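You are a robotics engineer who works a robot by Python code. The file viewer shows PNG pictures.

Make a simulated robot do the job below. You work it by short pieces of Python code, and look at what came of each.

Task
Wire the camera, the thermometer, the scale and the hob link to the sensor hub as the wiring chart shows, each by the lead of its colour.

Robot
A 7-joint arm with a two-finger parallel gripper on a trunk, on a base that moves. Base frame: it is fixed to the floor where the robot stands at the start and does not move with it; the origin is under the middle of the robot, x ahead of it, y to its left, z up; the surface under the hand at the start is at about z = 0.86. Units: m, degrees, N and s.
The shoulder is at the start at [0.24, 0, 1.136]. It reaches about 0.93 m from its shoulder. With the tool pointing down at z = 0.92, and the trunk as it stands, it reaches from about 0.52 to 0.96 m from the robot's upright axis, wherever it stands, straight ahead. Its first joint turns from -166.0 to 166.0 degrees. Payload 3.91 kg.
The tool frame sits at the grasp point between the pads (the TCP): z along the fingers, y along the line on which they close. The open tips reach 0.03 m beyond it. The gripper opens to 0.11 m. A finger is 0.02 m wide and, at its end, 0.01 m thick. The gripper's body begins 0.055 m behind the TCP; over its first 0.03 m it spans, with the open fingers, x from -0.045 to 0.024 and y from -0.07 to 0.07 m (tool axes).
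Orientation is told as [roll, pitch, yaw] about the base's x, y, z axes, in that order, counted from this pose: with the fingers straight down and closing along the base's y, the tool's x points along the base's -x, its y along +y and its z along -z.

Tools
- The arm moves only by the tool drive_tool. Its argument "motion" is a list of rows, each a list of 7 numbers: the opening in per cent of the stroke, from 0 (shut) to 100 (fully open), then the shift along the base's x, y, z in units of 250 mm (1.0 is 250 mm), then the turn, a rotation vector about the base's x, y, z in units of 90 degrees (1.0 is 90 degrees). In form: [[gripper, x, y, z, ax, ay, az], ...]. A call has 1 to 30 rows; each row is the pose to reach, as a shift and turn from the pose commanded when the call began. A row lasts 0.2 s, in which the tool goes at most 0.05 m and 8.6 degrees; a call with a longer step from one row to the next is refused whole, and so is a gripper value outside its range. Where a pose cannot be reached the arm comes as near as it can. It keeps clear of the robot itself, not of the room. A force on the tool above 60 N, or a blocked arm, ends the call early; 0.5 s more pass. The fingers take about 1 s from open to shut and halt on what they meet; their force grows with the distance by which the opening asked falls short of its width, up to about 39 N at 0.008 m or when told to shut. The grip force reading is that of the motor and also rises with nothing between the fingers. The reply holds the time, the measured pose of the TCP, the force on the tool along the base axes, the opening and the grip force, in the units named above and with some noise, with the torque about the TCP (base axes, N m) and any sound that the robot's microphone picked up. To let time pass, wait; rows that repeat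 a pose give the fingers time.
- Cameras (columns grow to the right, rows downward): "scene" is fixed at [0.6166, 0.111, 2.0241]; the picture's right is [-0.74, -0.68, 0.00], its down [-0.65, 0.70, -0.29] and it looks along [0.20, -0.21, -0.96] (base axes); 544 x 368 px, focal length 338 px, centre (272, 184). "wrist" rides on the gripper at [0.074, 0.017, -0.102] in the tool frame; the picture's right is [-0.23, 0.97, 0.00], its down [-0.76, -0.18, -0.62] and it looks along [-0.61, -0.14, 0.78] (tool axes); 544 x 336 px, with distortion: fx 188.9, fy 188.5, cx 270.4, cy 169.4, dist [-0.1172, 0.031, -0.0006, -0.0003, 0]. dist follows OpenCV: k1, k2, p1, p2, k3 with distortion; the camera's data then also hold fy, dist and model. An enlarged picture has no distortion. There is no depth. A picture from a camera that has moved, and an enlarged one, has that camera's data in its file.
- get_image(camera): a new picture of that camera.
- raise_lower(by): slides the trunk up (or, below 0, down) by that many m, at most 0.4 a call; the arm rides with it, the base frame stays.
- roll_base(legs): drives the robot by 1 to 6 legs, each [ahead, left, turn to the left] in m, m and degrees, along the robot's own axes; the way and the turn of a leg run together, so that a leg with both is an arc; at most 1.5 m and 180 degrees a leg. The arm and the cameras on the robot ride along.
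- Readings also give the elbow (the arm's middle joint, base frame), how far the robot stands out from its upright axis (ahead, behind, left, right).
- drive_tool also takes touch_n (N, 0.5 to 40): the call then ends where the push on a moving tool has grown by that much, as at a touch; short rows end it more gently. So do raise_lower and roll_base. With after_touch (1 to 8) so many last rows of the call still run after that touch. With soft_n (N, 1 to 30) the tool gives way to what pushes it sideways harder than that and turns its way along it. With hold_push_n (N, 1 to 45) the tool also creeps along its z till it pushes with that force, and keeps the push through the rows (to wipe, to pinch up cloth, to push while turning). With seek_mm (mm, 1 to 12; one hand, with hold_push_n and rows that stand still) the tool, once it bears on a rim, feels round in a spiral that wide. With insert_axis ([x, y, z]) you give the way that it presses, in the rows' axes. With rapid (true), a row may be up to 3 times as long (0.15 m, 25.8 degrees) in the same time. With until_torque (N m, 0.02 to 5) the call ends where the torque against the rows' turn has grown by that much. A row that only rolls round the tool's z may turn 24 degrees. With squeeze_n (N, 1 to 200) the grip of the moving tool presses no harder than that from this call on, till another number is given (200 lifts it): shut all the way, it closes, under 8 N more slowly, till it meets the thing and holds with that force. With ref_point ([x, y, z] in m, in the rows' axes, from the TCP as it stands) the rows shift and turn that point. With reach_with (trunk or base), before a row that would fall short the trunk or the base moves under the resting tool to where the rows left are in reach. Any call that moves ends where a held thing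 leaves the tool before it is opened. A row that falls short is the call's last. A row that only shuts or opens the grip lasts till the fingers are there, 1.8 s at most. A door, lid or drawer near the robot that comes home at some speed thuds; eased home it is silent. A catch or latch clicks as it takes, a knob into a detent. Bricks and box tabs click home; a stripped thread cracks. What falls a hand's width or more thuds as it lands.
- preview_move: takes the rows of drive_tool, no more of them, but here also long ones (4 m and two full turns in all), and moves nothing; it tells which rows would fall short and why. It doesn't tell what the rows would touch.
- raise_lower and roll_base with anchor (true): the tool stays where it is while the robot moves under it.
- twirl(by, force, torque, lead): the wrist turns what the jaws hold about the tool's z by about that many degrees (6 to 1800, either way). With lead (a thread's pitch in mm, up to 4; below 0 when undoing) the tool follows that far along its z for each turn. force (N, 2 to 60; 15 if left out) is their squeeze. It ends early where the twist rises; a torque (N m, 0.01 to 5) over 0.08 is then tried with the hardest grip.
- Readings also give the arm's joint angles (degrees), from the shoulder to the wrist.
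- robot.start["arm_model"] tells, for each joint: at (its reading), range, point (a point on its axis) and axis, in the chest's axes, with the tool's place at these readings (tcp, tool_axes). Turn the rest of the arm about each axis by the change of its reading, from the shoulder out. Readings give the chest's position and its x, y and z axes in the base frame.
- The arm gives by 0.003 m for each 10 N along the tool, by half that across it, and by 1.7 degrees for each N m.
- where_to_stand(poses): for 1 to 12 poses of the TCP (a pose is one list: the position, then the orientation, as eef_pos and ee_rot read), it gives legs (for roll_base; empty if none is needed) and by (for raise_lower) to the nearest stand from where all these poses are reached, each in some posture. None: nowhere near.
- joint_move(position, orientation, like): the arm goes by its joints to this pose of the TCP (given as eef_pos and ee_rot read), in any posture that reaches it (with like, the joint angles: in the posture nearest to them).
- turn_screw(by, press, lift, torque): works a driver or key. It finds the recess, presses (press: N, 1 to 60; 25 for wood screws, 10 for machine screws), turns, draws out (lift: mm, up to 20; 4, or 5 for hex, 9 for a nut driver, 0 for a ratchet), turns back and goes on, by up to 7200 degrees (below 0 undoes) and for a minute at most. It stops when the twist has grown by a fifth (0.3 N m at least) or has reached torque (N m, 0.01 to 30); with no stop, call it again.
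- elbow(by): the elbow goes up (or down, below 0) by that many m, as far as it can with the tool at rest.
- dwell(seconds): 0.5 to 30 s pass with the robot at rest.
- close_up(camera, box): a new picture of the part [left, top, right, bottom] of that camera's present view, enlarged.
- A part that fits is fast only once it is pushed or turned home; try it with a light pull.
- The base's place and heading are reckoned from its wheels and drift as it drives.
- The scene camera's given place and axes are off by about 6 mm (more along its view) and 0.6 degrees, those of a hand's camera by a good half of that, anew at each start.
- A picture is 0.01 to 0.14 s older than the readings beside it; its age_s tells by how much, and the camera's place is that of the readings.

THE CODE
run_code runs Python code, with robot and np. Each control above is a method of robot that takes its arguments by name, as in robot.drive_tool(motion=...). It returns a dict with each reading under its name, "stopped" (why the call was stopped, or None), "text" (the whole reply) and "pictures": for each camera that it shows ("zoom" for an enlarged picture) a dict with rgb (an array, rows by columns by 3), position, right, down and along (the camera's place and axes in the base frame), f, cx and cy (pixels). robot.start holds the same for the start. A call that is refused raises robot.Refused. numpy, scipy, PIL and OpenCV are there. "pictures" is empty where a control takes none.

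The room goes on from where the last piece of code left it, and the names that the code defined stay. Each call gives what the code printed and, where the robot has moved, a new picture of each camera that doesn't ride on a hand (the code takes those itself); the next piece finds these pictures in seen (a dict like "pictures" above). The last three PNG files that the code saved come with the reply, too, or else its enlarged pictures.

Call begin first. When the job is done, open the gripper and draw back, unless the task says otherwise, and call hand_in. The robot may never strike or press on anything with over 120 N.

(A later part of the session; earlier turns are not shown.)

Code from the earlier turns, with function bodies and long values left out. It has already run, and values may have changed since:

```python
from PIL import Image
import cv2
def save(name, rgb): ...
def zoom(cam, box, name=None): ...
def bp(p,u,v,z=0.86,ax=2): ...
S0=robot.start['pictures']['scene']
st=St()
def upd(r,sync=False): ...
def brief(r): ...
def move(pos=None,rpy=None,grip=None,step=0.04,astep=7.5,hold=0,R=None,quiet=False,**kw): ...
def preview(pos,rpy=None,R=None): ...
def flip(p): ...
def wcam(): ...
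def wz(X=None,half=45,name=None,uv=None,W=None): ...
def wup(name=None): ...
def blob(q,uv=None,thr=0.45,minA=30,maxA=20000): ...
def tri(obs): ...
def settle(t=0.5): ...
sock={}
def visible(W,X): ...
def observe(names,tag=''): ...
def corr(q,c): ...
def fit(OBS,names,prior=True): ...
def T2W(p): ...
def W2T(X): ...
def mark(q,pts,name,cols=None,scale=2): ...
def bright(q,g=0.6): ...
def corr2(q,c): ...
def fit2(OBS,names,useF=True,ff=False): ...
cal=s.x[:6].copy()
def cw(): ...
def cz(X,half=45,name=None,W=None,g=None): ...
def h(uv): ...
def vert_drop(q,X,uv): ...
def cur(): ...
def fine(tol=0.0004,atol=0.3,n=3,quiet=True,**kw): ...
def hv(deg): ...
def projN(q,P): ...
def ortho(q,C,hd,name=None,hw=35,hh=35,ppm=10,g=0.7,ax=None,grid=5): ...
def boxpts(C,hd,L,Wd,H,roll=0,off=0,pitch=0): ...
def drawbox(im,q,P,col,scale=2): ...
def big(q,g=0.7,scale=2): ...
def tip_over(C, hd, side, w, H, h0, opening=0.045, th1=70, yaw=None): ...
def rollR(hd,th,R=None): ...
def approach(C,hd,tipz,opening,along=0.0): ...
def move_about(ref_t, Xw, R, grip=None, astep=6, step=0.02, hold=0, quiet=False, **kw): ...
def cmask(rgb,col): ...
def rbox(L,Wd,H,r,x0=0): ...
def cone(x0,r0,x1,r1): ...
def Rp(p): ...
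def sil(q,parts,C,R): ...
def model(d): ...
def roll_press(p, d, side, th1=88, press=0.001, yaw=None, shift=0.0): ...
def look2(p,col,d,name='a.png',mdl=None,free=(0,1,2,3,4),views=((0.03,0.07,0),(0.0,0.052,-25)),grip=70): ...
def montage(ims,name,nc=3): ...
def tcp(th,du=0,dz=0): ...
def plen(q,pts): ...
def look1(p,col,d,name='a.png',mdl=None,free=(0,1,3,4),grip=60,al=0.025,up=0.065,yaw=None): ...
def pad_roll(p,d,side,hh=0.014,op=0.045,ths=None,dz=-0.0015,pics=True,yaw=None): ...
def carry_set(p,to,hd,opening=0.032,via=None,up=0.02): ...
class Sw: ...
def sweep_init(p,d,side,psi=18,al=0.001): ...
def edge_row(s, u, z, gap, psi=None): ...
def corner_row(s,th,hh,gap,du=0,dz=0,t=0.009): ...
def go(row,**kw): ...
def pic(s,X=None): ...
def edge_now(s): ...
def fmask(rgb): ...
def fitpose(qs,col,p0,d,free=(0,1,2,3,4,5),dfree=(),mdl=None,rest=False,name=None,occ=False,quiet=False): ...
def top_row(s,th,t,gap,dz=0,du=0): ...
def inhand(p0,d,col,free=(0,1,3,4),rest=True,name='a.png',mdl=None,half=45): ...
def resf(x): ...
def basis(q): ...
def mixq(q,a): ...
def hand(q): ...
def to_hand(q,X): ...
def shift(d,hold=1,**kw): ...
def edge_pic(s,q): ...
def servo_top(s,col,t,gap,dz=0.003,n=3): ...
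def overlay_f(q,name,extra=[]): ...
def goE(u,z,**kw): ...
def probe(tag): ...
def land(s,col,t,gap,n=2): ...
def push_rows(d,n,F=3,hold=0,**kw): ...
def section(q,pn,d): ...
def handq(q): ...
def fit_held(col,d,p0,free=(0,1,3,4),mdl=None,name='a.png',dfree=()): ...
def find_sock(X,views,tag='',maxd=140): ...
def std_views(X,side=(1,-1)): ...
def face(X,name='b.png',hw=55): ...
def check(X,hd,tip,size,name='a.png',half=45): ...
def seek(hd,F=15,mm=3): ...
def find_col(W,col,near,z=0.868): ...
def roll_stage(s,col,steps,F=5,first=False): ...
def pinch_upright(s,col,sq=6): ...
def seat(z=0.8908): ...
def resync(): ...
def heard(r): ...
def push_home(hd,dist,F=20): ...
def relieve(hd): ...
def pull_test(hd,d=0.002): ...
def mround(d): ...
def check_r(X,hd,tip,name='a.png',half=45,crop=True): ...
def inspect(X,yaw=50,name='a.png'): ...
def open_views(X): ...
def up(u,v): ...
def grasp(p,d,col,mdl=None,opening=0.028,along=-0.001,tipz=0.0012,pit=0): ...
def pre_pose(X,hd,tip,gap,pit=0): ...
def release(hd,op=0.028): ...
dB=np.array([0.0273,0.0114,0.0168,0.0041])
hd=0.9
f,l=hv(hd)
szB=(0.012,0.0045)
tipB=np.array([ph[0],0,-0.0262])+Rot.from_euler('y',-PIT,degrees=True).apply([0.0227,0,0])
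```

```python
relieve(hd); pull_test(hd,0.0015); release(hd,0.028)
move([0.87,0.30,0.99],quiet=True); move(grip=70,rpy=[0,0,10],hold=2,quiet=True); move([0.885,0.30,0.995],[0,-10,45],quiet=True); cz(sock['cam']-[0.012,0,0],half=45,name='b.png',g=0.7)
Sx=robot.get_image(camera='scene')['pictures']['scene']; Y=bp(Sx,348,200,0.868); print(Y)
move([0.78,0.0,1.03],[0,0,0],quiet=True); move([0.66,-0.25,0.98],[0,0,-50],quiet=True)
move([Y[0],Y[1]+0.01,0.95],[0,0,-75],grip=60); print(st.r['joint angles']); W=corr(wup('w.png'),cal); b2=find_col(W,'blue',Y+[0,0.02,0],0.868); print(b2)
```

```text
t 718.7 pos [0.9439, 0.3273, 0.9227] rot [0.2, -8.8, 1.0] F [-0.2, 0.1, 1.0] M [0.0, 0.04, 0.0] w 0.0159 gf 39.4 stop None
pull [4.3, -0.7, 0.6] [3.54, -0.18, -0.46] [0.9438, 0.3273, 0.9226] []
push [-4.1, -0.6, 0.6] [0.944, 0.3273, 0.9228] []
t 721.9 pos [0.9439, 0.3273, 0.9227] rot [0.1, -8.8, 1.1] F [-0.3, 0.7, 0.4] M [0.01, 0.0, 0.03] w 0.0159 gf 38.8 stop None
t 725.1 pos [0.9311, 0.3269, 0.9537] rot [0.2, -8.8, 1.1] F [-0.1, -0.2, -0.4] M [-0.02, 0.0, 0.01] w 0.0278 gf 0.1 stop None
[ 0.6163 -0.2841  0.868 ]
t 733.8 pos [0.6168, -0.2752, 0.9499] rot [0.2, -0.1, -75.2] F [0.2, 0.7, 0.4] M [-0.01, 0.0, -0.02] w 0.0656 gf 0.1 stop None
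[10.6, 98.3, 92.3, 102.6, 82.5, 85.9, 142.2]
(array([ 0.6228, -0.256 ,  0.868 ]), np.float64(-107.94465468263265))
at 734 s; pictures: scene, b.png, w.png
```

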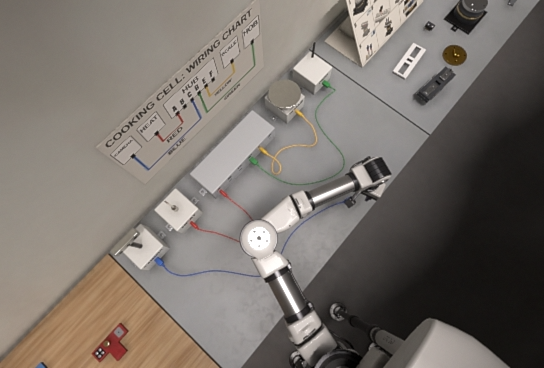

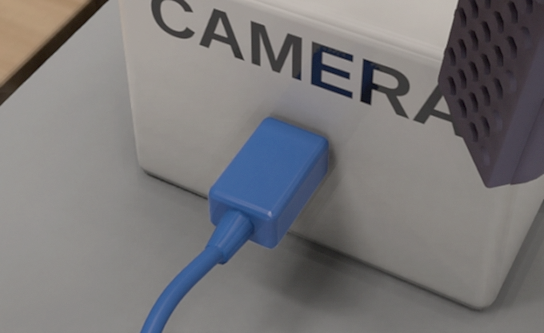

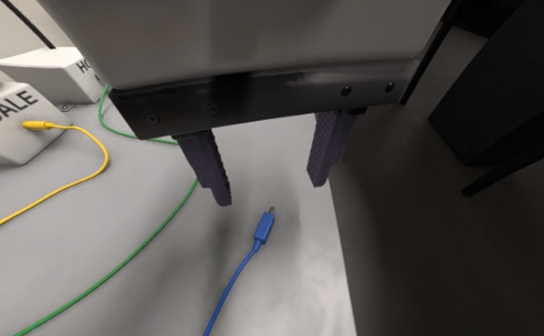

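```python
q=cz(b2[0],half=55,W=W)
pb2,_=fitpose([q],'blue',list(b2[0]+[0,-0.002,0])+[-108,0,0],dB,free=(0,1,3,4),rest=True,name='b.png')
for y in (-108,-100): preview([pb2[0],pb2[1],0.893],[0,0,y])
```

```text
pose [   0.6223   -0.2577    0.8685 -109.9116    1.0755    0.    ] dims [27.3 11.4 16.8  4.1] cost 1.4
would fall short: row 5 (row 5: joint 7 at its end (1 is at the shoulder); short by 0.004 m and 2.0 degrees; another posture of the arm reaches the last pose; with reach_with the robot looks for a place from which the rows are in reach)
every row is in reach
at 734 s; pictures: scene, b.png
```

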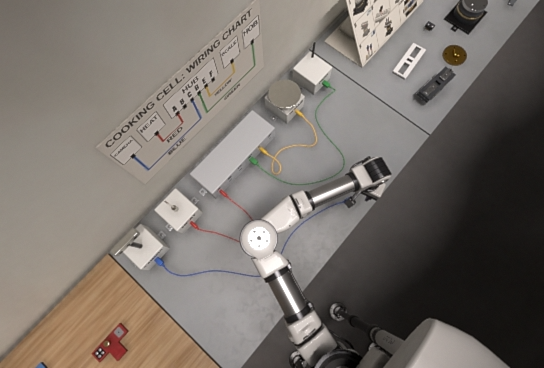

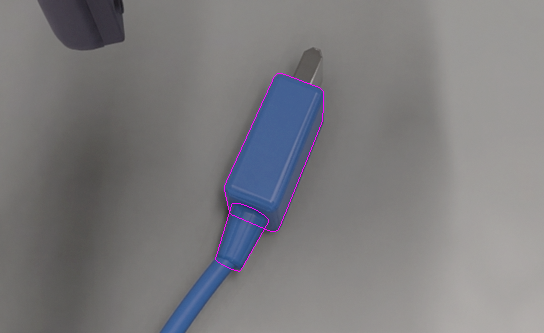

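```python
resync(); pp=pb2.copy(); pp[3]=-100
approach(pp[:3],pp[3],0.003,0.034); r=move(grip=0,hold=2)
move(st.pos+[0.005,0,0.03],step=0.01,quiet=True)
move([0.69,-0.22,0.925],[0,0,-60],step=0.015,quiet=True)
move([0.76,-0.125,0.91],[0,0,-30],step=0.015,quiet=True); wup('w.png')
move([0.76,-0.125,0.893],step=0.002,touch_n=3); move(grip=29,hold=3,quiet=True); shift([0,0,0.03],quiet=True); resync()
pb2=look1([0.76,-0.127,0.869,-35,0,0],'blue',dB,al=0.01)
for side in(1,-1):
    s=sweep_init(pb2,dB,side,26,0); row=top_row(s,s.th0,0.005,0.021,0.003); preview(row[1],R=row[2])
```

```text
t 738.0 pos [0.6224, -0.2578, 0.8924] rot [-0.3, 0.2, -99.8] F [-0.5, 0.6, -0.5] M [0.05, -0.02, -0.02] w 0.0338 gf 0.0 stop None
aim [ 0.6223 -0.2577  0.893 ]
t 739.4 pos [0.6224, -0.2578, 0.8924] rot [-0.4, 0.1, -99.7] F [-0.1, 0.3, -0.4] M [-0.01, 0.02, 0.02] w 0.0107 gf 39.3 stop None
t 746.5 pos [0.7597, -0.1234, 0.8936] rot [0.1, 0.0, -29.8] F [-0.5, 0.2, -0.4] M [-0.01, 0.0, -0.02] w 0.0107 gf 39.4 stop None
pose [  0.7579  -0.1258   0.8684 -30.1312   0.       0.    ] dims [27.3 11.4 16.8  4.1] cost 3.7
pose [  0.7579  -0.1257   0.8684 -30.0813  -0.2728   0.    ] dims [27.3 11.4 16.8  4.1] cost 3.6
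every row is in reach
every row is in reach
at 750 s; pictures: scene, w.png, a.png
```

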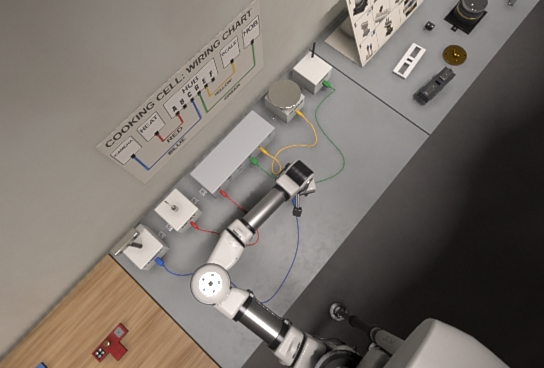

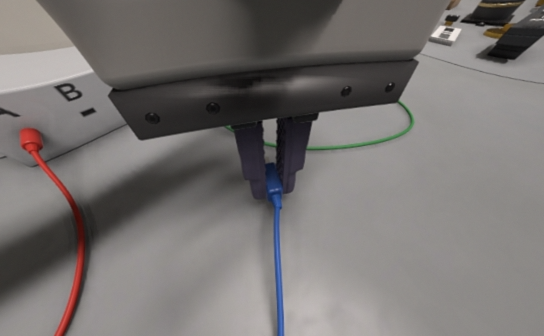

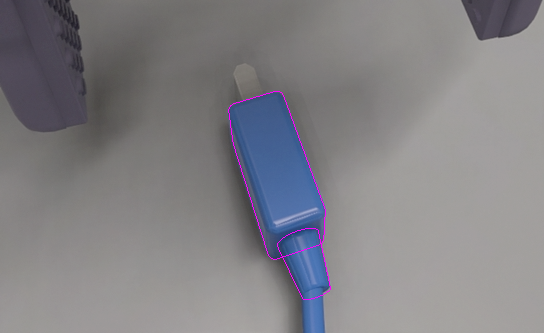

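```python
s=sweep_init(pb2,dB,+1,psi=26,al=0)
s=land(s,'blue',0.0052,0.0205)
roll_stage(s,'blue',[(0.004,0.0004),(0.003,0),(0.0025,-0.0004)],first=True)
```

```text
pose [  0.7575  -0.1255   0.8684 -29.6934   0.1078   0.    ] dims [27.3 11.4 16.8  4.1] cost 4.8
err u,z,f [3.1062 0.5082 2.2642]
pose [  0.7571  -0.1262   0.8684 -29.7376   0.449    0.    ] dims [27.3 11.4 16.8  4.1] cost 6.3
err u,z,f [0.3295 0.4941 1.0836]
t 755.7 pos [0.7467, -0.146, 0.9] rot [26.5, 0.1, -30.2] F [0.1, 0.5, 0.8] M [0.0, 0.01, -0.02] w 0.0207 gf 0.1 stop stopped in row 9: the force on the tool changed by as much as was asked; the commanded pose now lies on the row's line, as far along as the tool got
pose [  0.7592  -0.1262   0.8684 -30.269    0.0301   0.    ] dims [27.3 11.4 16.8  4.1] cost 3.2
edge u,z,f [-7.4876 18.2472 -0.9879] t 3.922013734780831
pose [  0.759   -0.1229   0.8689 -29.9498  -7.629    0.    ] dims [27.3 11.4 16.8  4.1] cost 3.3
{'P0': array([-0.5, -2.6, 41.7]), 'P1': array([-0.5,  6.8, 48.1]), 'P2': array([-0.5, 16.3, 34.2]), 'P3': array([-0.5,  6.8, 27.8])} rel rpy [-34.1   0.1   0.3] half gap 10.4
[-3.3926 17.6215 -2.3766] [-2.3, -0.4, 4.8] 0.0208 0.2 None
pose [  0.7606  -0.1205   0.8694 -30.1211 -17.2126   0.    ] dims [27.3 11.4 16.8  4.1] cost 2.3
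{'P0': array([-1.1, -4.3, 40.6]), 'P1': array([-1.1,  3.9, 48.5]), 'P2': array([-1.1, 15.5, 36.3]), 'P3': array([-1.1,  7.3, 28.5])} rel rpy [-43.7   0.1   0.1] half gap 10.4
[ 0.3878 19.0783 -2.8319] [-0.8, 0.3, 4.7] 0.0208 0.8 None
pose [  0.7601  -0.1218   0.8693 -29.6899 -15.4435   0.    ] dims [27.3 11.4 16.8  4.1] cost 2.7
{'P0': array([-0.9, -7.2, 37.4]), 'P1': array([-0.8,  1.2, 45. ]), 'P2': array([-0.7, 12.5, 32.5]), 'P3': array([-0.8,  4. , 24.9])} rel rpy [-42.    0.1   0.4] half gap 10.45
[ 3.3525 17.2202 -2.2815] [0.2, 1.5, 4.5] 0.0209 1.6 None
at 762 s; pictures: scene, a.png, b.png
```

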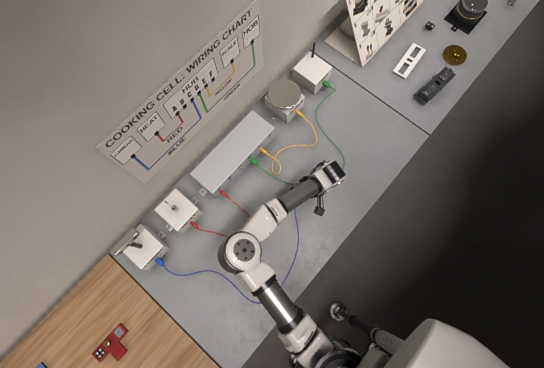

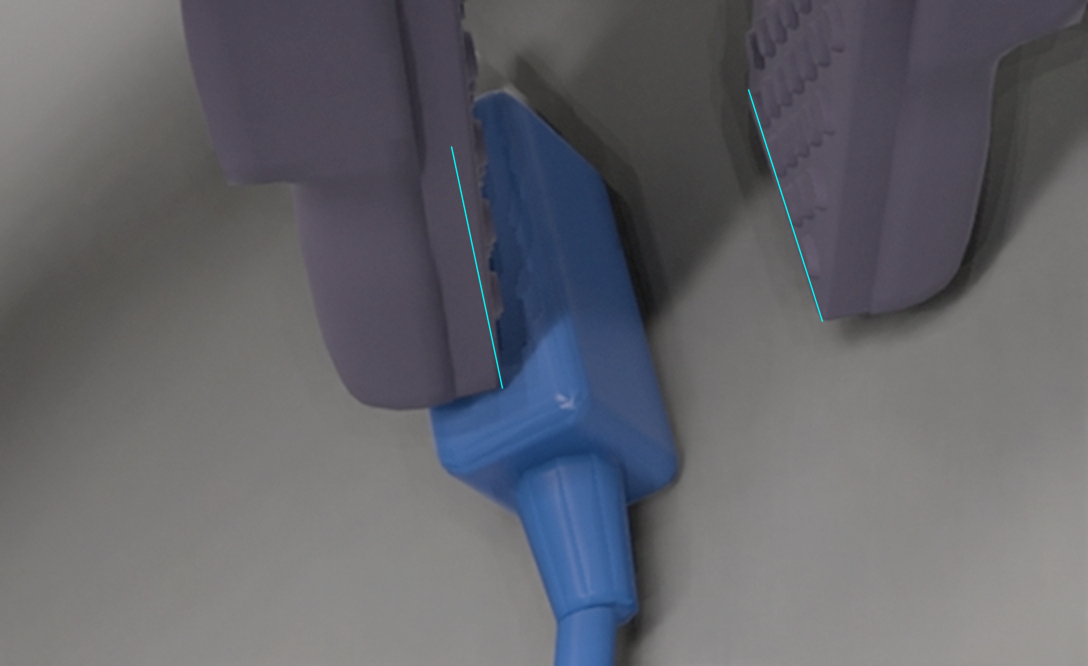

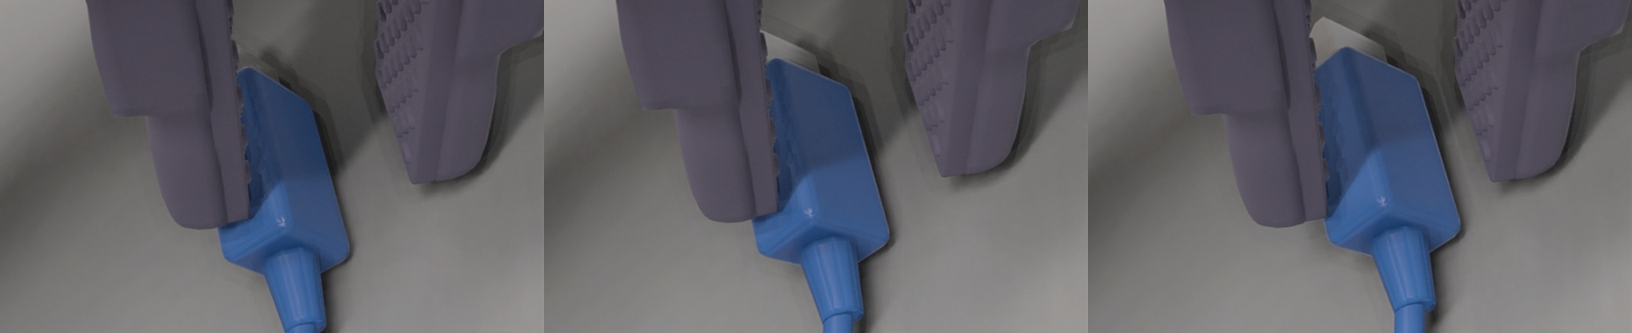

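```python
roll_stage(s,'blue',[(0.002,-0.0004),(0.002,-0.0006),(0.002,-0.0008)],F=6.5)
```

```text
pose [  0.7607  -0.1208   0.8696 -28.8718 -32.8434   0.    ] dims [27.3 11.4 16.8  4.1] cost 5.2
{'P0': array([-0.6, -8.1, 30.4]), 'P1': array([-0.4, -2.4, 40.3]), 'P2': array([-0.2, 12.1, 31.7]), 'P3': array([-0.4,  6.3, 21.9])} rel rpy [-59.5   0.5   1.1] half gap 10.6
[ 6.917  14.4873 -1.8961] [1.0, 3.3, 6.3] 0.0212 2.6 None
pose [  0.7587  -0.1227   0.8696 -29.6804 -38.7823   0.    ] dims [27.3 11.4 16.8  4.1] cost 6.4
{'P0': array([-0.7, -9.9, 27.4]), 'P1': array([-0.6, -5. , 37.7]), 'P2': array([-0.5, 10.2, 30.6]), 'P3': array([-0.6,  5.3, 20.3])} rel rpy [-64.9   0.2   0.4] half gap 10.3
[ 6.5724 13.1446 -2.8648] [-0.6, -2.4, 6.8] 0.0206 0.1 None
pose [  0.7599  -0.1212   0.8696 -29.51   -39.7481   0.    ] dims [27.3 11.4 16.8  4.1] cost 2.7
{'P0': array([ -1.4, -10.3,  28.5]), 'P1': array([-1.3, -5.6, 38.9]), 'P2': array([-1.2,  9.7, 31.9]), 'P3': array([-1.3,  5. , 21.6])} rel rpy [-65.6   0.3   0.5] half gap 10.45
[ 8.4289 14.422  -3.3282] [-1.9, -3.9, 4.6] 0.0209 1.8 None
at 768 s; pictures: scene, b.png
```

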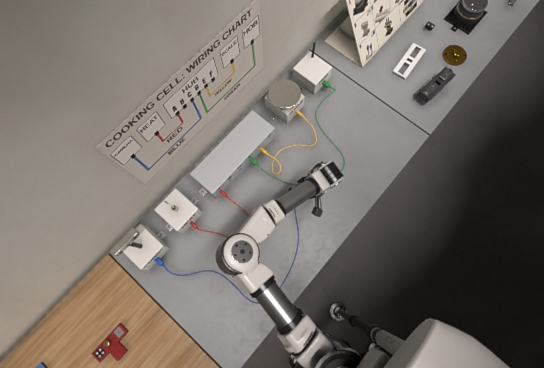

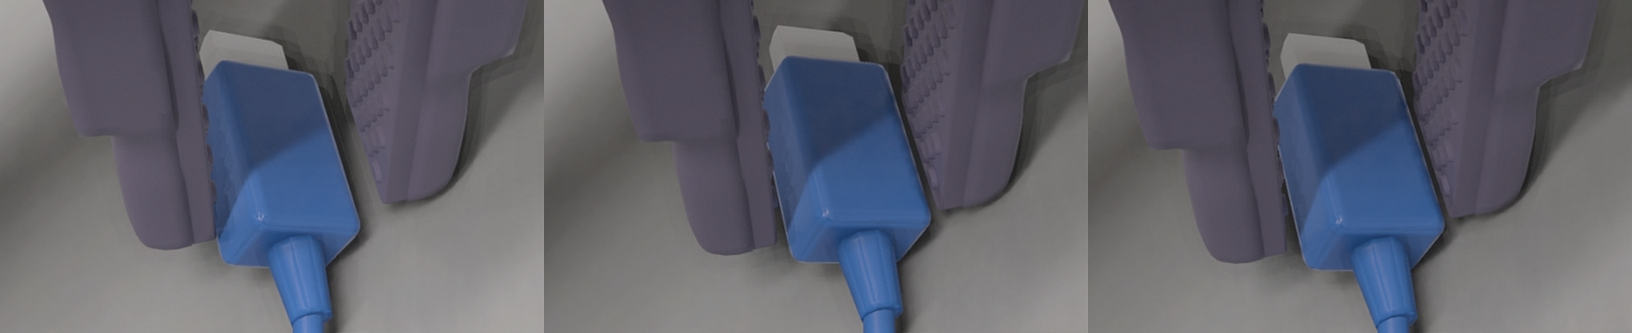

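```python
pinch_upright(s,'blue')
```

```text
t 769.0 pos [0.7561, -0.1308, 0.8951] rot [26.3, 0.0, -30.2] F [0.3, -1.3, 4.6] M [0.01, 0.04, 0.01] w 0.0193 gf 6.4 stop None
pose [  0.7613  -0.1202   0.8695 -29.5821 -43.163    0.    ] dims [27.3 11.4 16.8  4.1] cost 2.2
{'P0': array([-1.4, -9.6, 27.8]), 'P1': array([-1.4, -5.6, 38.5]), 'P2': array([-1.2, 10.1, 32.6]), 'P3': array([-1.3,  6.1, 21.9])} rel rpy [-69.5   0.3   0.6] half gap 9.65
t 772.1 pos [0.7655, -0.1155, 0.8997] rot [-0.3, -0.1, -30.3] F [-0.7, 0.2, -0.7] M [0.0, 0.02, 0.03] w 0.0189 gf 5.5 stop None
at 772 s; pictures: scene, a.png
```

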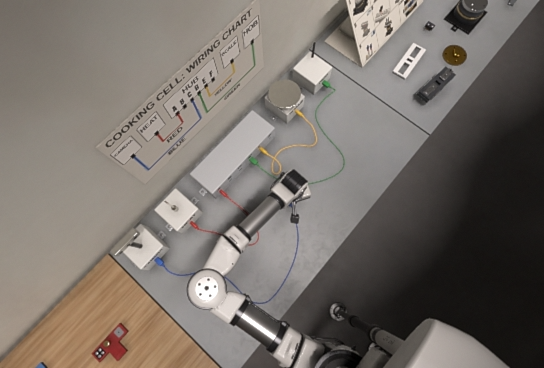

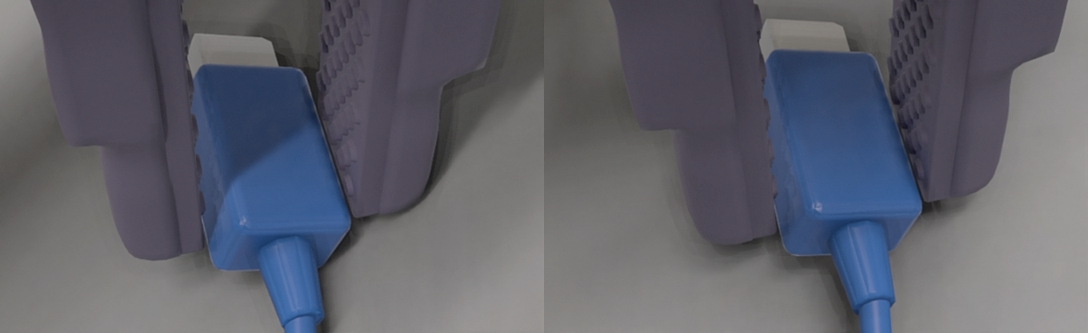

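```python
seat(0.8905); zg=st.r['eef_pos'][2]
shift([0,0,0.04],step=0.01,quiet=True); resync()
ph=fit_held('blue',dB,[0,0,-0.0248,0,-90,0],free=(0,1,3,4),name='b.png')
save('c.png',np.array(Image.open('a.png')))
move([0.87,-0.06,0.94],[0,0,0.8],step=0.015,quiet=True)
X=np.array([0.969,-0.083,0.895])
sock['C']=find_sock(X,[([X[0]-0.055,X[1]-0.05,0.96],[0,0,0]),([X[0]-0.055,X[1]+0.07,0.96],[0,0,0]),([X[0]-0.08,X[1]+0.065,0.935],[0,-25,0])],'C',maxd=70)
```

```text
t 774.7 pos [0.7654, -0.1154, 0.8926] rot [-0.2, 0.2, -30.3] F [0.0, 0.5, 0.1] M [-0.04, 0.02, -0.02] w 0.0172 gf 0.1 stop stopped in row 9: the held thing left the tool; the commanded pose is now the measured one
t 775.5 pos [0.7651, -0.1143, 0.892] rot [-0.2, 0.1, -30.3] F [0.1, 0.4, 2.9] M [0.01, -0.09, -0.01] w 0.0168 gf 3.2 stop None
t 776.3 pos [0.7651, -0.1143, 0.8919] rot [-0.1, 0.0, -30.4] F [0.4, 1.3, 4.1] M [0.03, 0.0, 0.02] w 0.0159 gf 38.9 stop None
pose [ -0.0001   0.0007  -0.0248   2.0905 -83.29     0.    ] dims [27.3 11.4 16.8  4.1] cost 27.5
C [ 0.972  -0.0827  0.8938] [np.float64(0.17), np.float64(0.17)]
at 784 s; pictures: scene, b.png, c.png, a.png
```

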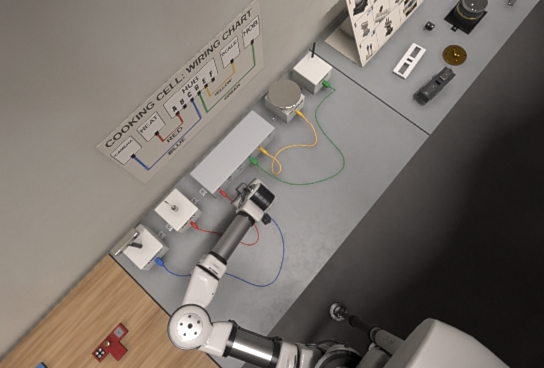

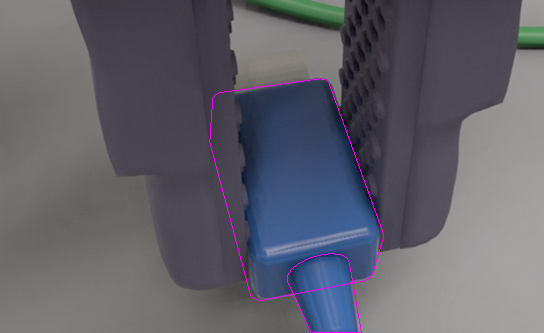

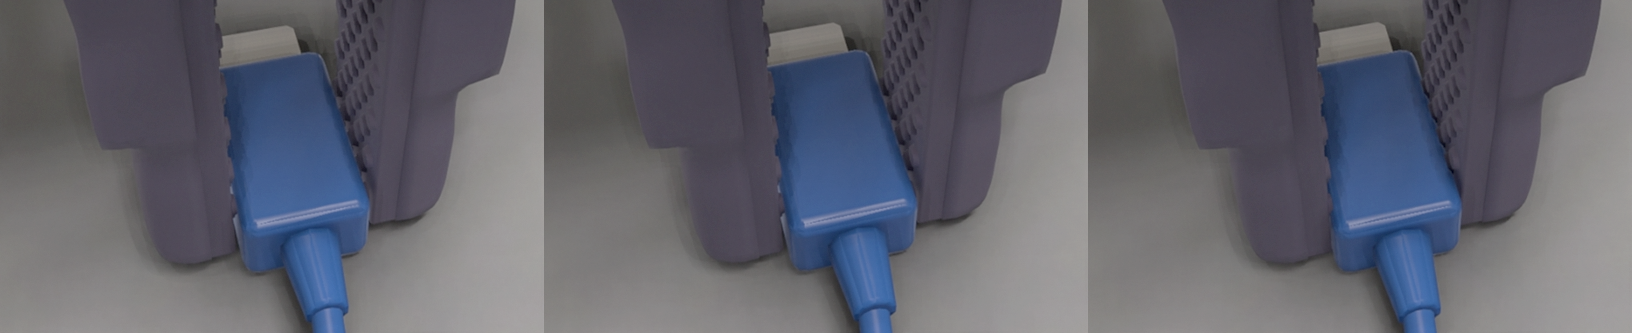

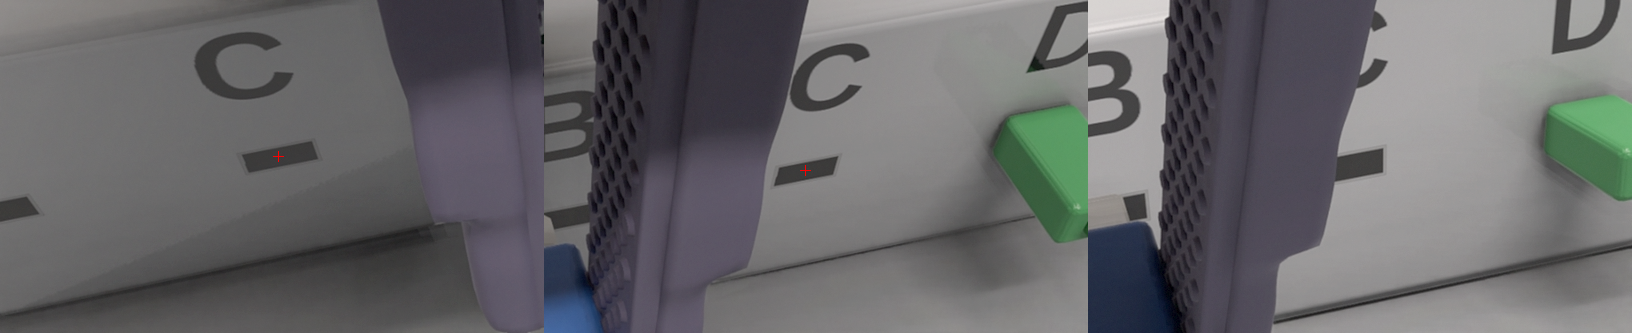

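```python
sock['C']=np.array([0.9703,-0.0828,0.8957]); hd=0.8; f,l=hv(hd)
tipB=np.array([ph[0]+0.0257,0,-0.0254])
P=pre_pose(sock['C'],hd,tipB,0.004); print(P,zg+0.0297)
move(P+[-0.03,0.0,0.015],[0,0,hd],step=0.015,quiet=True); move(P+[-0.015,0,0.001],step=0.008,quiet=True)
move(P,step=0.003,touch_n=4)
check(sock['C'],hd,tipB,szB);
```

```text
[ 0.9407 -0.0832  0.9211] 0.9216
t 787.9 pos [0.941, -0.0845, 0.9223] rot [0.0, -0.1, 0.7] F [0.0, 0.0, -0.2] M [-0.03, 0.0, -0.01] w 0.0159 gf 38.9 stop None
tip-socket f,l,z [-5.4 -2.4  1. ] cam-cmd [-1.4 -2.3  1. ]
at 788 s; pictures: scene, a.png
```

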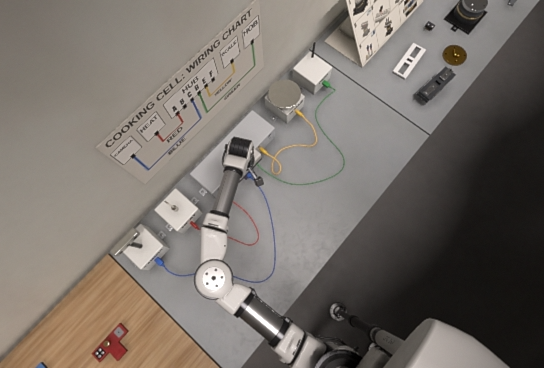

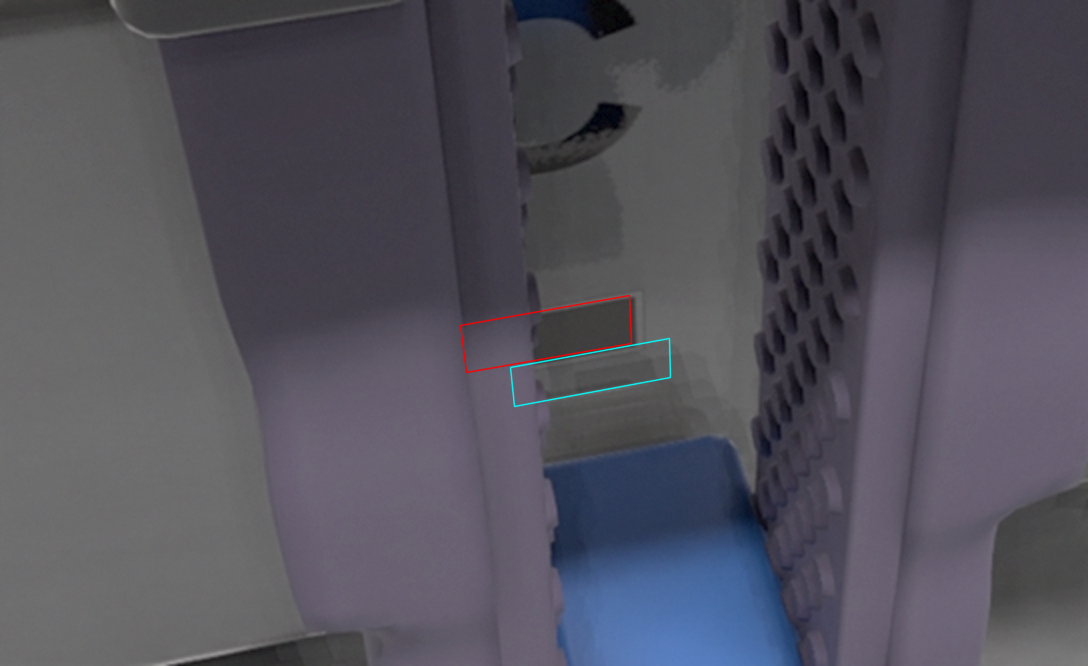

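```python
shift(l*0.0021+f*0.002,quiet=True)
r=push_home(hd,0.011,5)
check(sock['C'],hd,tipB,szB);
```

```text
t 791.5 pos [0.9515, -0.0819, 0.922] rot [-0.1, 0.1, 0.8] F [-0.5, 1.1, 0.3] M [-0.01, 0.01, 0.0] w 0.0159 gf 39.0 stop stopped in row 13: the force on the tool changed by as much as was asked; the commanded pose now lies on the row's line, as far along as the tool got
advance [ 9.  -0.2  0.6] []
tip-socket f,l,z [ 4.2 -0.5  0.5] cam-cmd [-2.5 -1.6 -0.4]
at 792 s; pictures: scene, a.png
```

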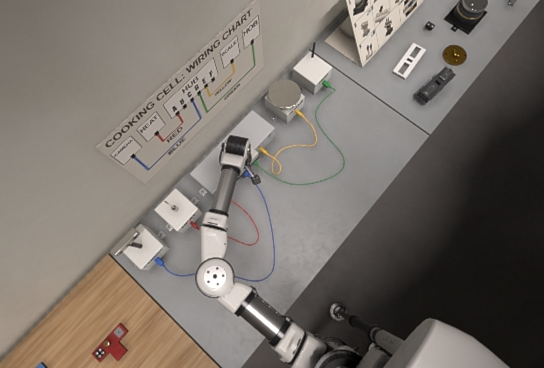

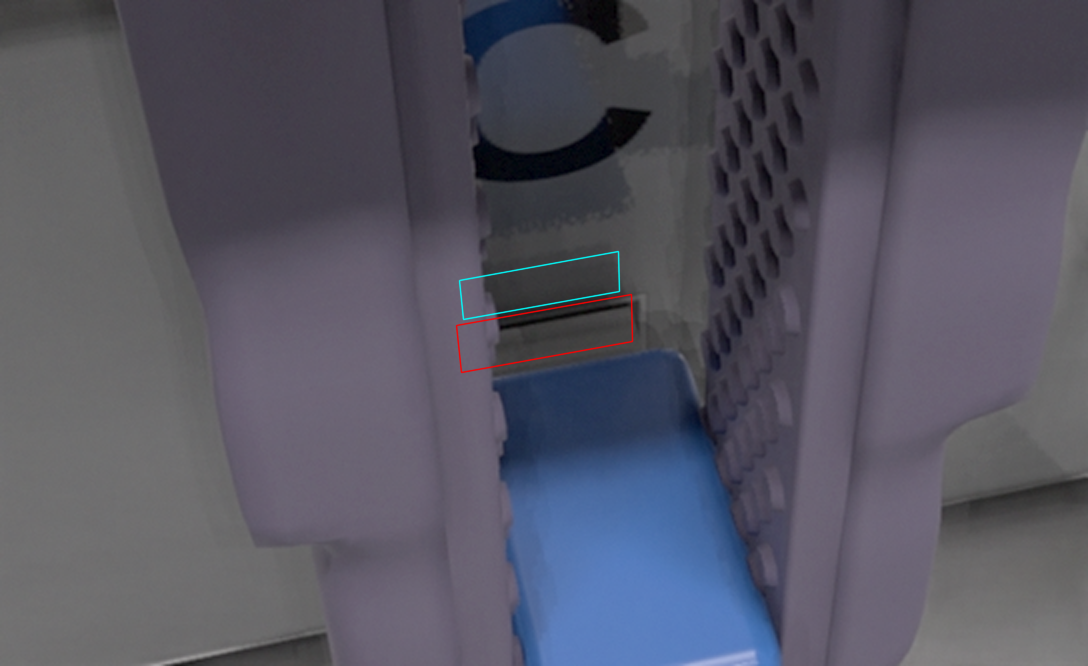

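```python
r=push_home(hd,0.0125,20)
check(sock['C'],hd,tipB,szB)
if heard(r):
    relieve(hd); pull_test(hd,0.0018); release(hd,0.027)
    move([0.88,-0.083,1.0],quiet=True); move(grip=100,hold=3,quiet=True)
    wup('w.png')
```

```text
t 795.0 pos [0.9568, -0.0821, 0.9227] rot [0.2, 0.9, 0.7] F [-16.2, 2.4, 2.0] M [0.01, 0.4, 0.08] w 0.0159 gf 38.9 stop None
  !! off by 0.007242425454946927 time: 795.0
eef_pos: [0.9568, -0.0821, 0.9227]
ee_rot: [0.2, 0.9, 0.7]
force: [-16.2, 2.4, 2.0]
moment: [0.01, 0.4, 0.08]
width: 0.0159
gripper_force: 38.9
joint angles: [-10.6, 95.9, 98.6, 68.8, 80.6, 84.9, 121.7]
elbow: [0.7375, 0.1991, 1.1596]
joints allow a turn about the tool's z of: [50.0, -300.0]
trunk travel left (down, up): [-0.64, 0.042]
robot x, y, heading: [0.1417, 0.1719, -0.6]
stands
advance [ 5.3 -0.2  0.7] ['heard: snap']
tip-socket f,l,z [ 9.  -0.3  1. ] cam-cmd [-9.8 -1.6  0.6]
t 796.3 pos [0.9563, -0.082, 0.9224] rot [-0.2, -0.1, 0.7] F [1.5, -2.2, 1.0] M [-0.04, -0.06, -0.02] w 0.0157 gf 38.6 stop None
pull [5.6, -3.4, -0.8] [5.31, -3.66, -0.57] [0.9559, -0.082, 0.9217] []
push [-5.8, -1.5, 0.9] [0.9562, -0.0821, 0.9219] []
t 799.5 pos [0.9559, -0.082, 0.9218] rot [-0.2, -0.1, 0.6] F [1.3, -2.8, 1.0] M [-0.07, -0.06, -0.04] w 0.0157 gf 39.1 stop None
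t 803.0 pos [0.9442, -0.0814, 0.9531] rot [0.1, 0.0, 0.8] F [1.1, -0.6, 0.2] M [-0.01, 0.0, 0.03] w 0.0267 gf 0.2 stop None
at 806 s; pictures: scene, a.png, w.png
```

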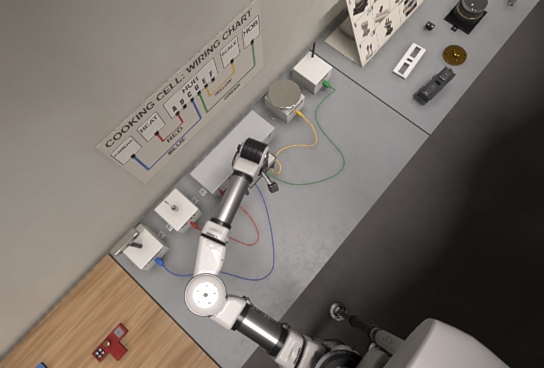

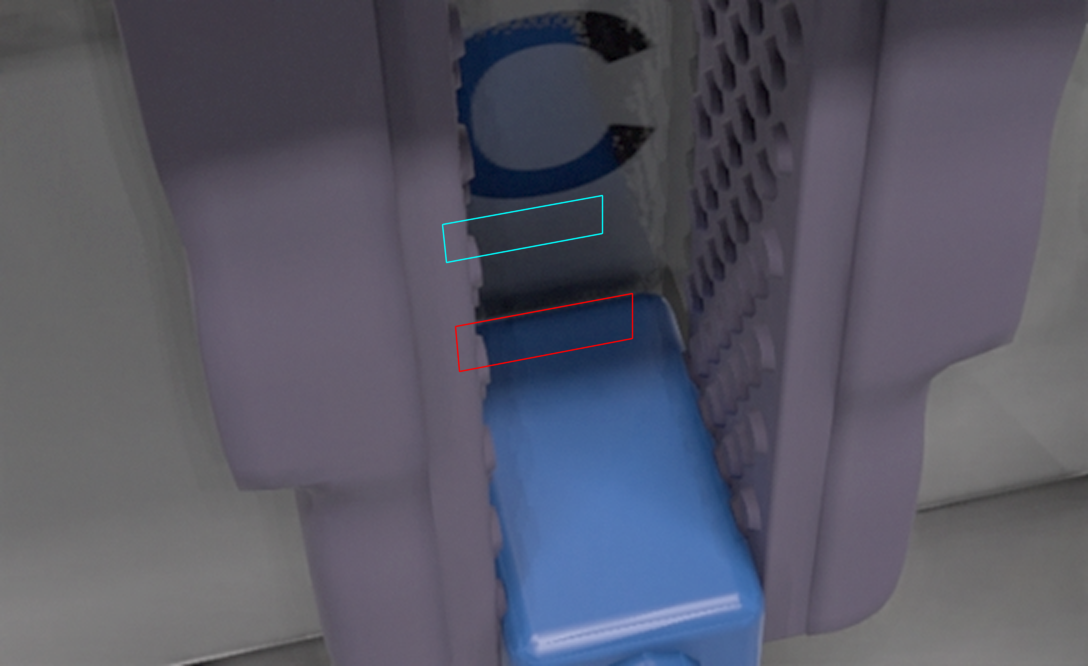

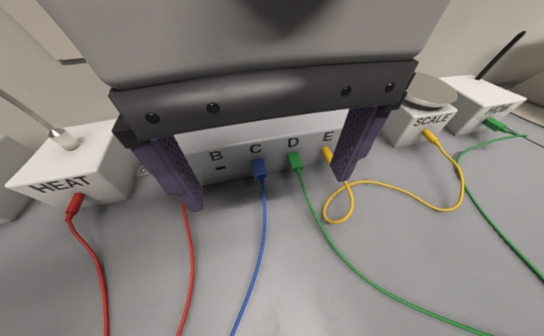

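```python
resync(); move([0.86,-0.05,1.04],[0,0,0],grip=20,quiet=True); move([0.88,-0.05,1.04],[0,0,90],quiet=True)
ims=[]
def topview(n):
    X=sock[n]; move([X[0]-0.012,X[1]+0.05,1.035],[0,0,90],quiet=True,step=0.025); q=cz(X-[0.008,0,0],half=32)
    im=bright(q,0.7)['rgb'].copy(); cv2.putText(im,n,(8,24),0,0.8,(255,0,255),2); ims.append(im); print(n,st.r['force'])
for n in ('E','D','C','A','heat','cam'): topview(n)
montage(ims,'a.png'); move([0.84,0.3,1.04],quiet=True)
```

```text
E [-0.2, -0.8, -0.1]
D [-0.1, -0.6, -1.2]
C [0.0, 0.2, -0.4]
A [0.6, -0.3, -0.1]
heat [-0.6, -0.1, -0.7]
cam [-0.4, -0.4, -0.3]
at 820 s; pictures: scene, a.png
```

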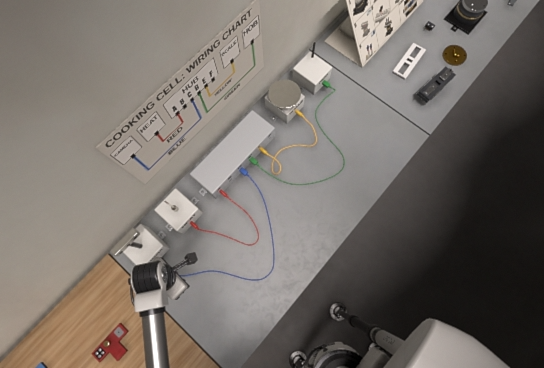

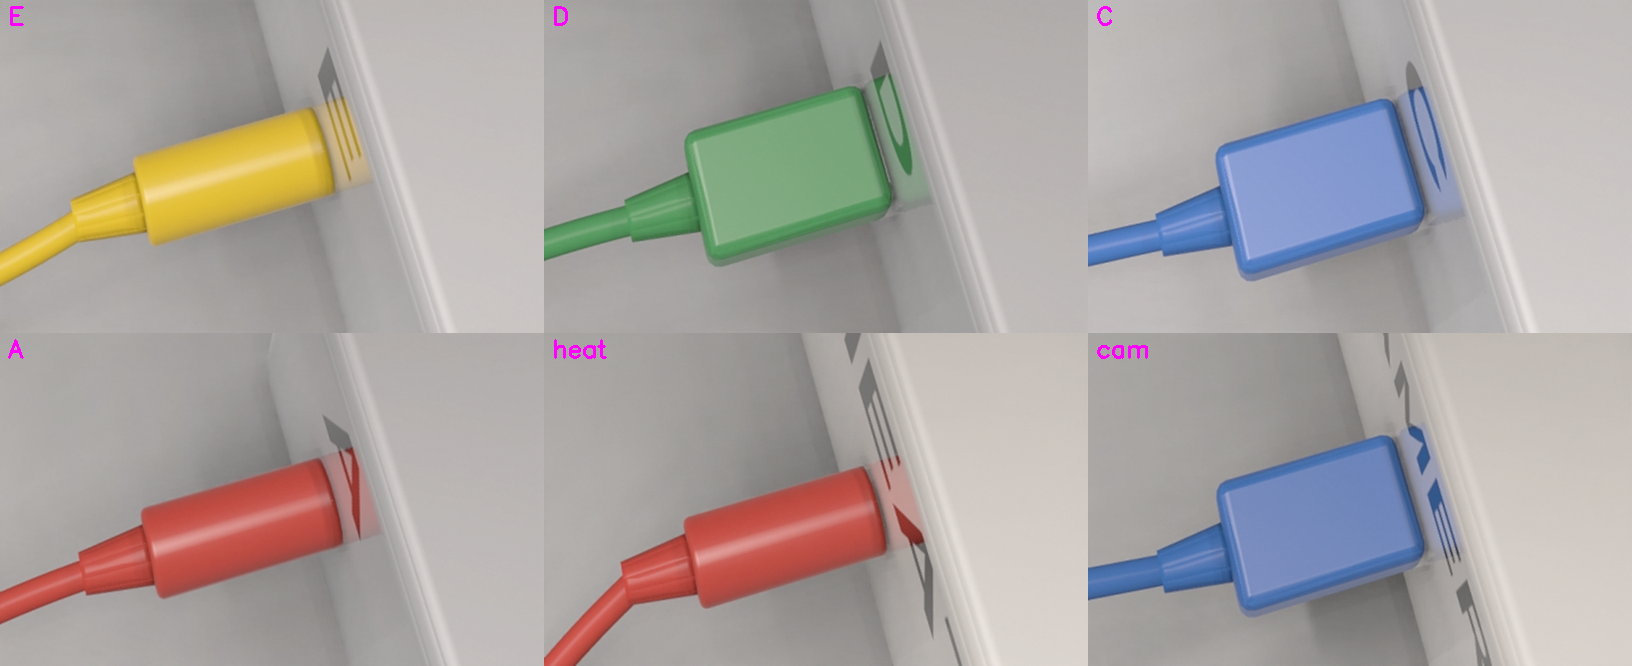

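```python
move([0.80,0.10,1.05],[0,0,90],quiet=True)
r=robot.roll_base(legs=[[0.0,-0.50,0]]); upd(r,True); brief(r)
ims=[]
for n in ('scale','hob'): topview(n)
montage(ims,'a.png',2)
```

```text
t 825.6 pos [0.7947, -0.4031, 1.0493] rot [0.0, -0.1, 89.6] F [-0.5, -0.1, -0.2] M [0.0, 0.0, -0.01] w 0.0213 gf 0.1 stop None
scale [0.5, 0.1, 1.0]
hob [0.2, -0.5, 0.4]
at 830 s; pictures: scene, a.png
```

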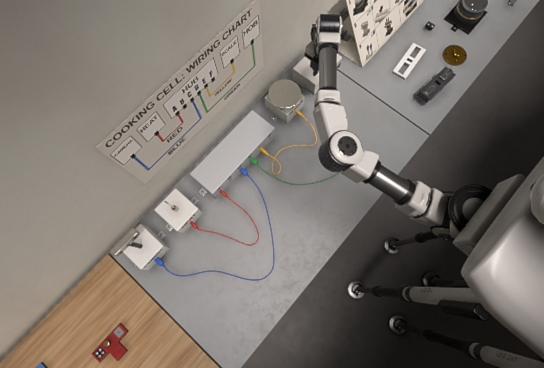

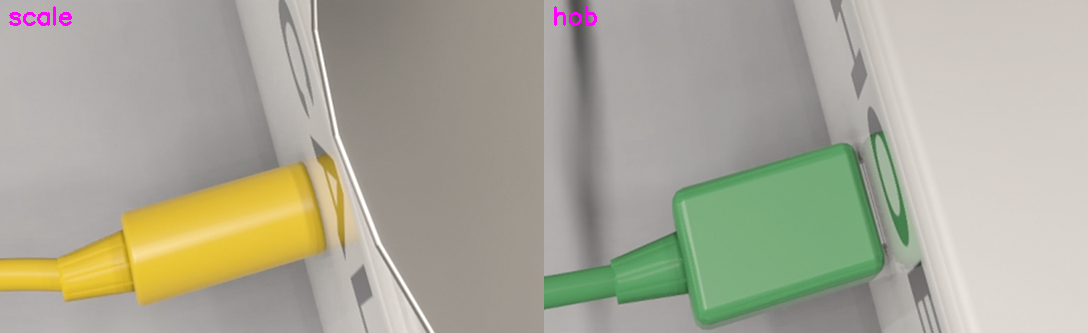

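```python
move([0.90,-0.52,1.03],[0,0,60],quiet=True); move([0.93,-0.545,0.99],[0,0,1.0],grip=0.032/0.11*100,quiet=True,hold=2)
dG2=np.array([0.0273,0.0114,0.017,0.0041])
pn=inhand(np.array([0.966,-0.545,0.895,1,90,0]),dG2,'green',free=(0,1),rest=False)
move([pn[0]-0.002,pn[1],0.945],step=0.01,quiet=True,touch_n=4)
pn=inhand(pn,dG2,'green',free=(0,1),rest=False); Ph,Rh=hand(st.q); e=pn[:3]-[0.0015,0,0]-Ph; e[2]=0; print(e*1000)
shift(e,quiet=True); shift([0,0,0.9205-st.r['eef_pos'][2]],step=0.003,touch_n=3)
pn=inhand(pn,dG2,'green',free=(0,1),rest=False); Ph,Rh=hand(st.q); e=pn[:3]-Ph; print(e*1000)
```

```text
pose [ 0.9618 -0.552   0.895   1.     90.      0.    ] dims [27.3 11.4 17.   4.1] cost 9.6
pose [ 0.9619 -0.5535  0.895   1.     90.      0.    ] dims [27.3 11.4 17.   4.1] cost 34.4
[4.0982 0.6073 0.    ]
t 838.0 pos [0.9633, -0.5513, 0.9211] rot [0.0, -0.2, 1.0] F [-0.1, -0.1, -0.8] M [-0.01, 0.02, -0.01] w 0.0314 gf 0.1 stop None
pose [ 0.9633 -0.5517  0.895   1.     90.      0.    ] dims [27.3 11.4 17.   4.1] cost 21.8
[  1.3859  -0.1436 -26.0327]
at 838 s; pictures: scene, a.png
```

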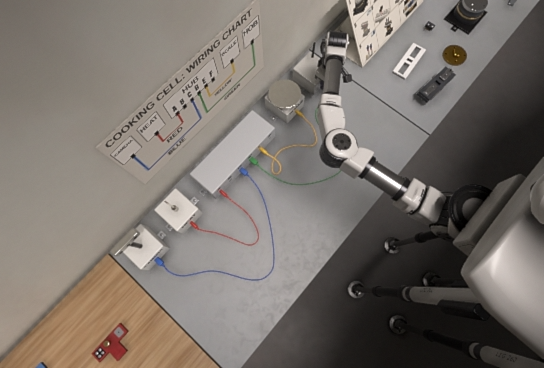

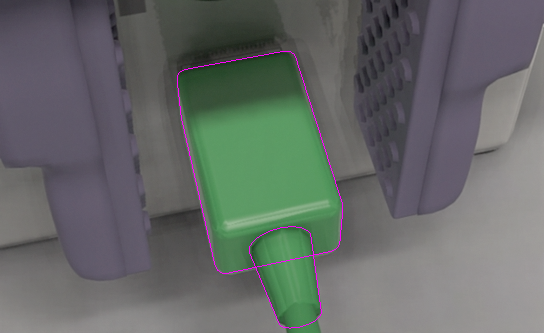

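```python
hd=1.0; f,l=hv(hd); resync()
r=move(grip=0,hold=2,squeeze_n=15); r=move(grip=0,hold=2,squeeze_n=200)
r=push_home(hd,0.006,20)
relieve(hd); pull_test(hd,0.0018); release(hd,0.028)
move([0.90,-0.53,1.03],quiet=True); move([0.90,-0.52,1.035],[0,0,90],grip=20,quiet=True)
sock['hob']=np.array([0.977,-0.552,0.895]); ims=[]; topview('hob'); montage(ims,'a.png',1)
```

```text
t 839.8 pos [0.9633, -0.5514, 0.9211] rot [0.0, -0.2, 1.0] F [-0.5, 0.0, 0.4] M [0.0, -0.04, -0.02] w 0.0165 gf 14.8 stop None
t 840.5 pos [0.9633, -0.5514, 0.9211] rot [0.0, -0.3, 1.0] F [-0.9, -0.2, 0.0] M [0.01, 0.0, 0.02] w 0.0159 gf 38.7 stop None
t 842.5 pos [0.9636, -0.5512, 0.922] rot [0.2, 0.8, 0.7] F [-15.7, 4.3, 0.8] M [0.1, 0.31, -0.01] w 0.0159 gf 39.2 stop None
  !! off by 0.005769714499844235 time: 842.5
eef_pos: [0.9636, -0.5512, 0.922]
ee_rot: [0.2, 0.8, 0.7]
force: [-15.7, 4.3, 0.8]
moment: [0.1, 0.31, -0.01]
width: 0.0159
gripper_force: 39.2
joint angles: [-14.5, 92.9, 94.1, 69.3, 85.2, 87.9, 123.9]
elbow: [0.734, -0.2746, 1.1398]
joints allow a turn about the tool's z of: [40.0, -300.0]
trunk travel left (down, up): [-0.639, 0.043]
robot x, y, heading: [0.1355, -0.324, -1.0]
stand
advance [0.3 0.2 0.9] []
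t 843.8 pos [0.9633, -0.5511, 0.9216] rot [-0.1, 0.0, 0.8] F [0.1, -0.1, 0.1] M [-0.01, 0.05, 0.0] w 0.0159 gf 39.2 stop None
pull [7.6, -1.4, 0.3] [6.84, -2.01, -0.04] [0.9627, -0.55, 0.9213] []
push [-4.3, 0.3, 0.3] [0.963, -0.5501, 0.9215] []
t 846.3 pos [0.963, -0.55, 0.9215] rot [-0.1, 0.1, 0.8] F [-1.8, -0.5, 0.4] M [0.0, 0.0, 0.0] w 0.0159 gf 38.5 stop None
t 849.5 pos [0.9517, -0.5499, 0.9517] rot [-0.1, 0.1, 0.8] F [-0.3, 0.9, 0.0] M [0.02, -0.01, 0.02] w 0.0277 gf 0.2 stop None
hob [-0.1, -0.7, 0.0]
at 855 s; pictures: scene, a.png
```

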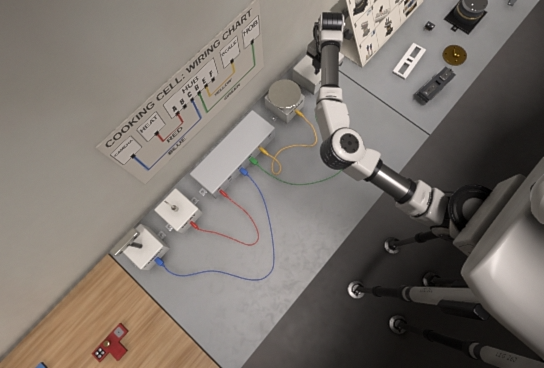

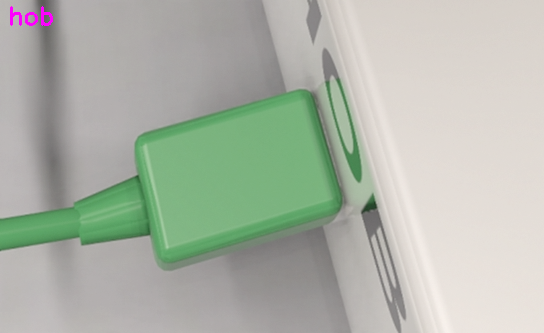

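```python
move([0.85,-0.50,1.06],[0,0,90],quiet=True); move([0.68,-0.55,1.12],[0,0,0],grip=100,hold=2)
r=robot.roll_base(legs=[[-0.15,0.0,0]]); upd(r,True); brief(r); r=settle(3); print(heard(r))
Sx=robot.get_image(camera='scene')['pictures']['scene']
save('a.png',np.hstack([S0['rgb'],Sx['rgb'],np.clip(np.abs(S0['rgb'].astype(int)-Sx['rgb'])*3,0,255).astype(np.uint8)]))
p1=zoom('scene',[90,40,370,300]); p2=zoom('scene',[170,110,310,220]); save('b.png',np.hstack([p1['rgb'],p2['rgb']]))
```

```text
t 859.0 pos [0.6817, -0.5508, 1.1195] rot [0.1, -0.2, 0.2] F [0.5, 0.4, -0.7] M [0.0, -0.01, 0.03] w 0.1094 gf 0.0 stop None
t 860.6 pos [0.5305, -0.5516, 1.1194] rot [0.1, -0.2, 0.1] F [0.3, 0.3, 0.5] M [0.01, 0.0, -0.02] w 0.1094 gf 0.0 stop None
[]
at 864 s; pictures: scene, a.png, b.png
```

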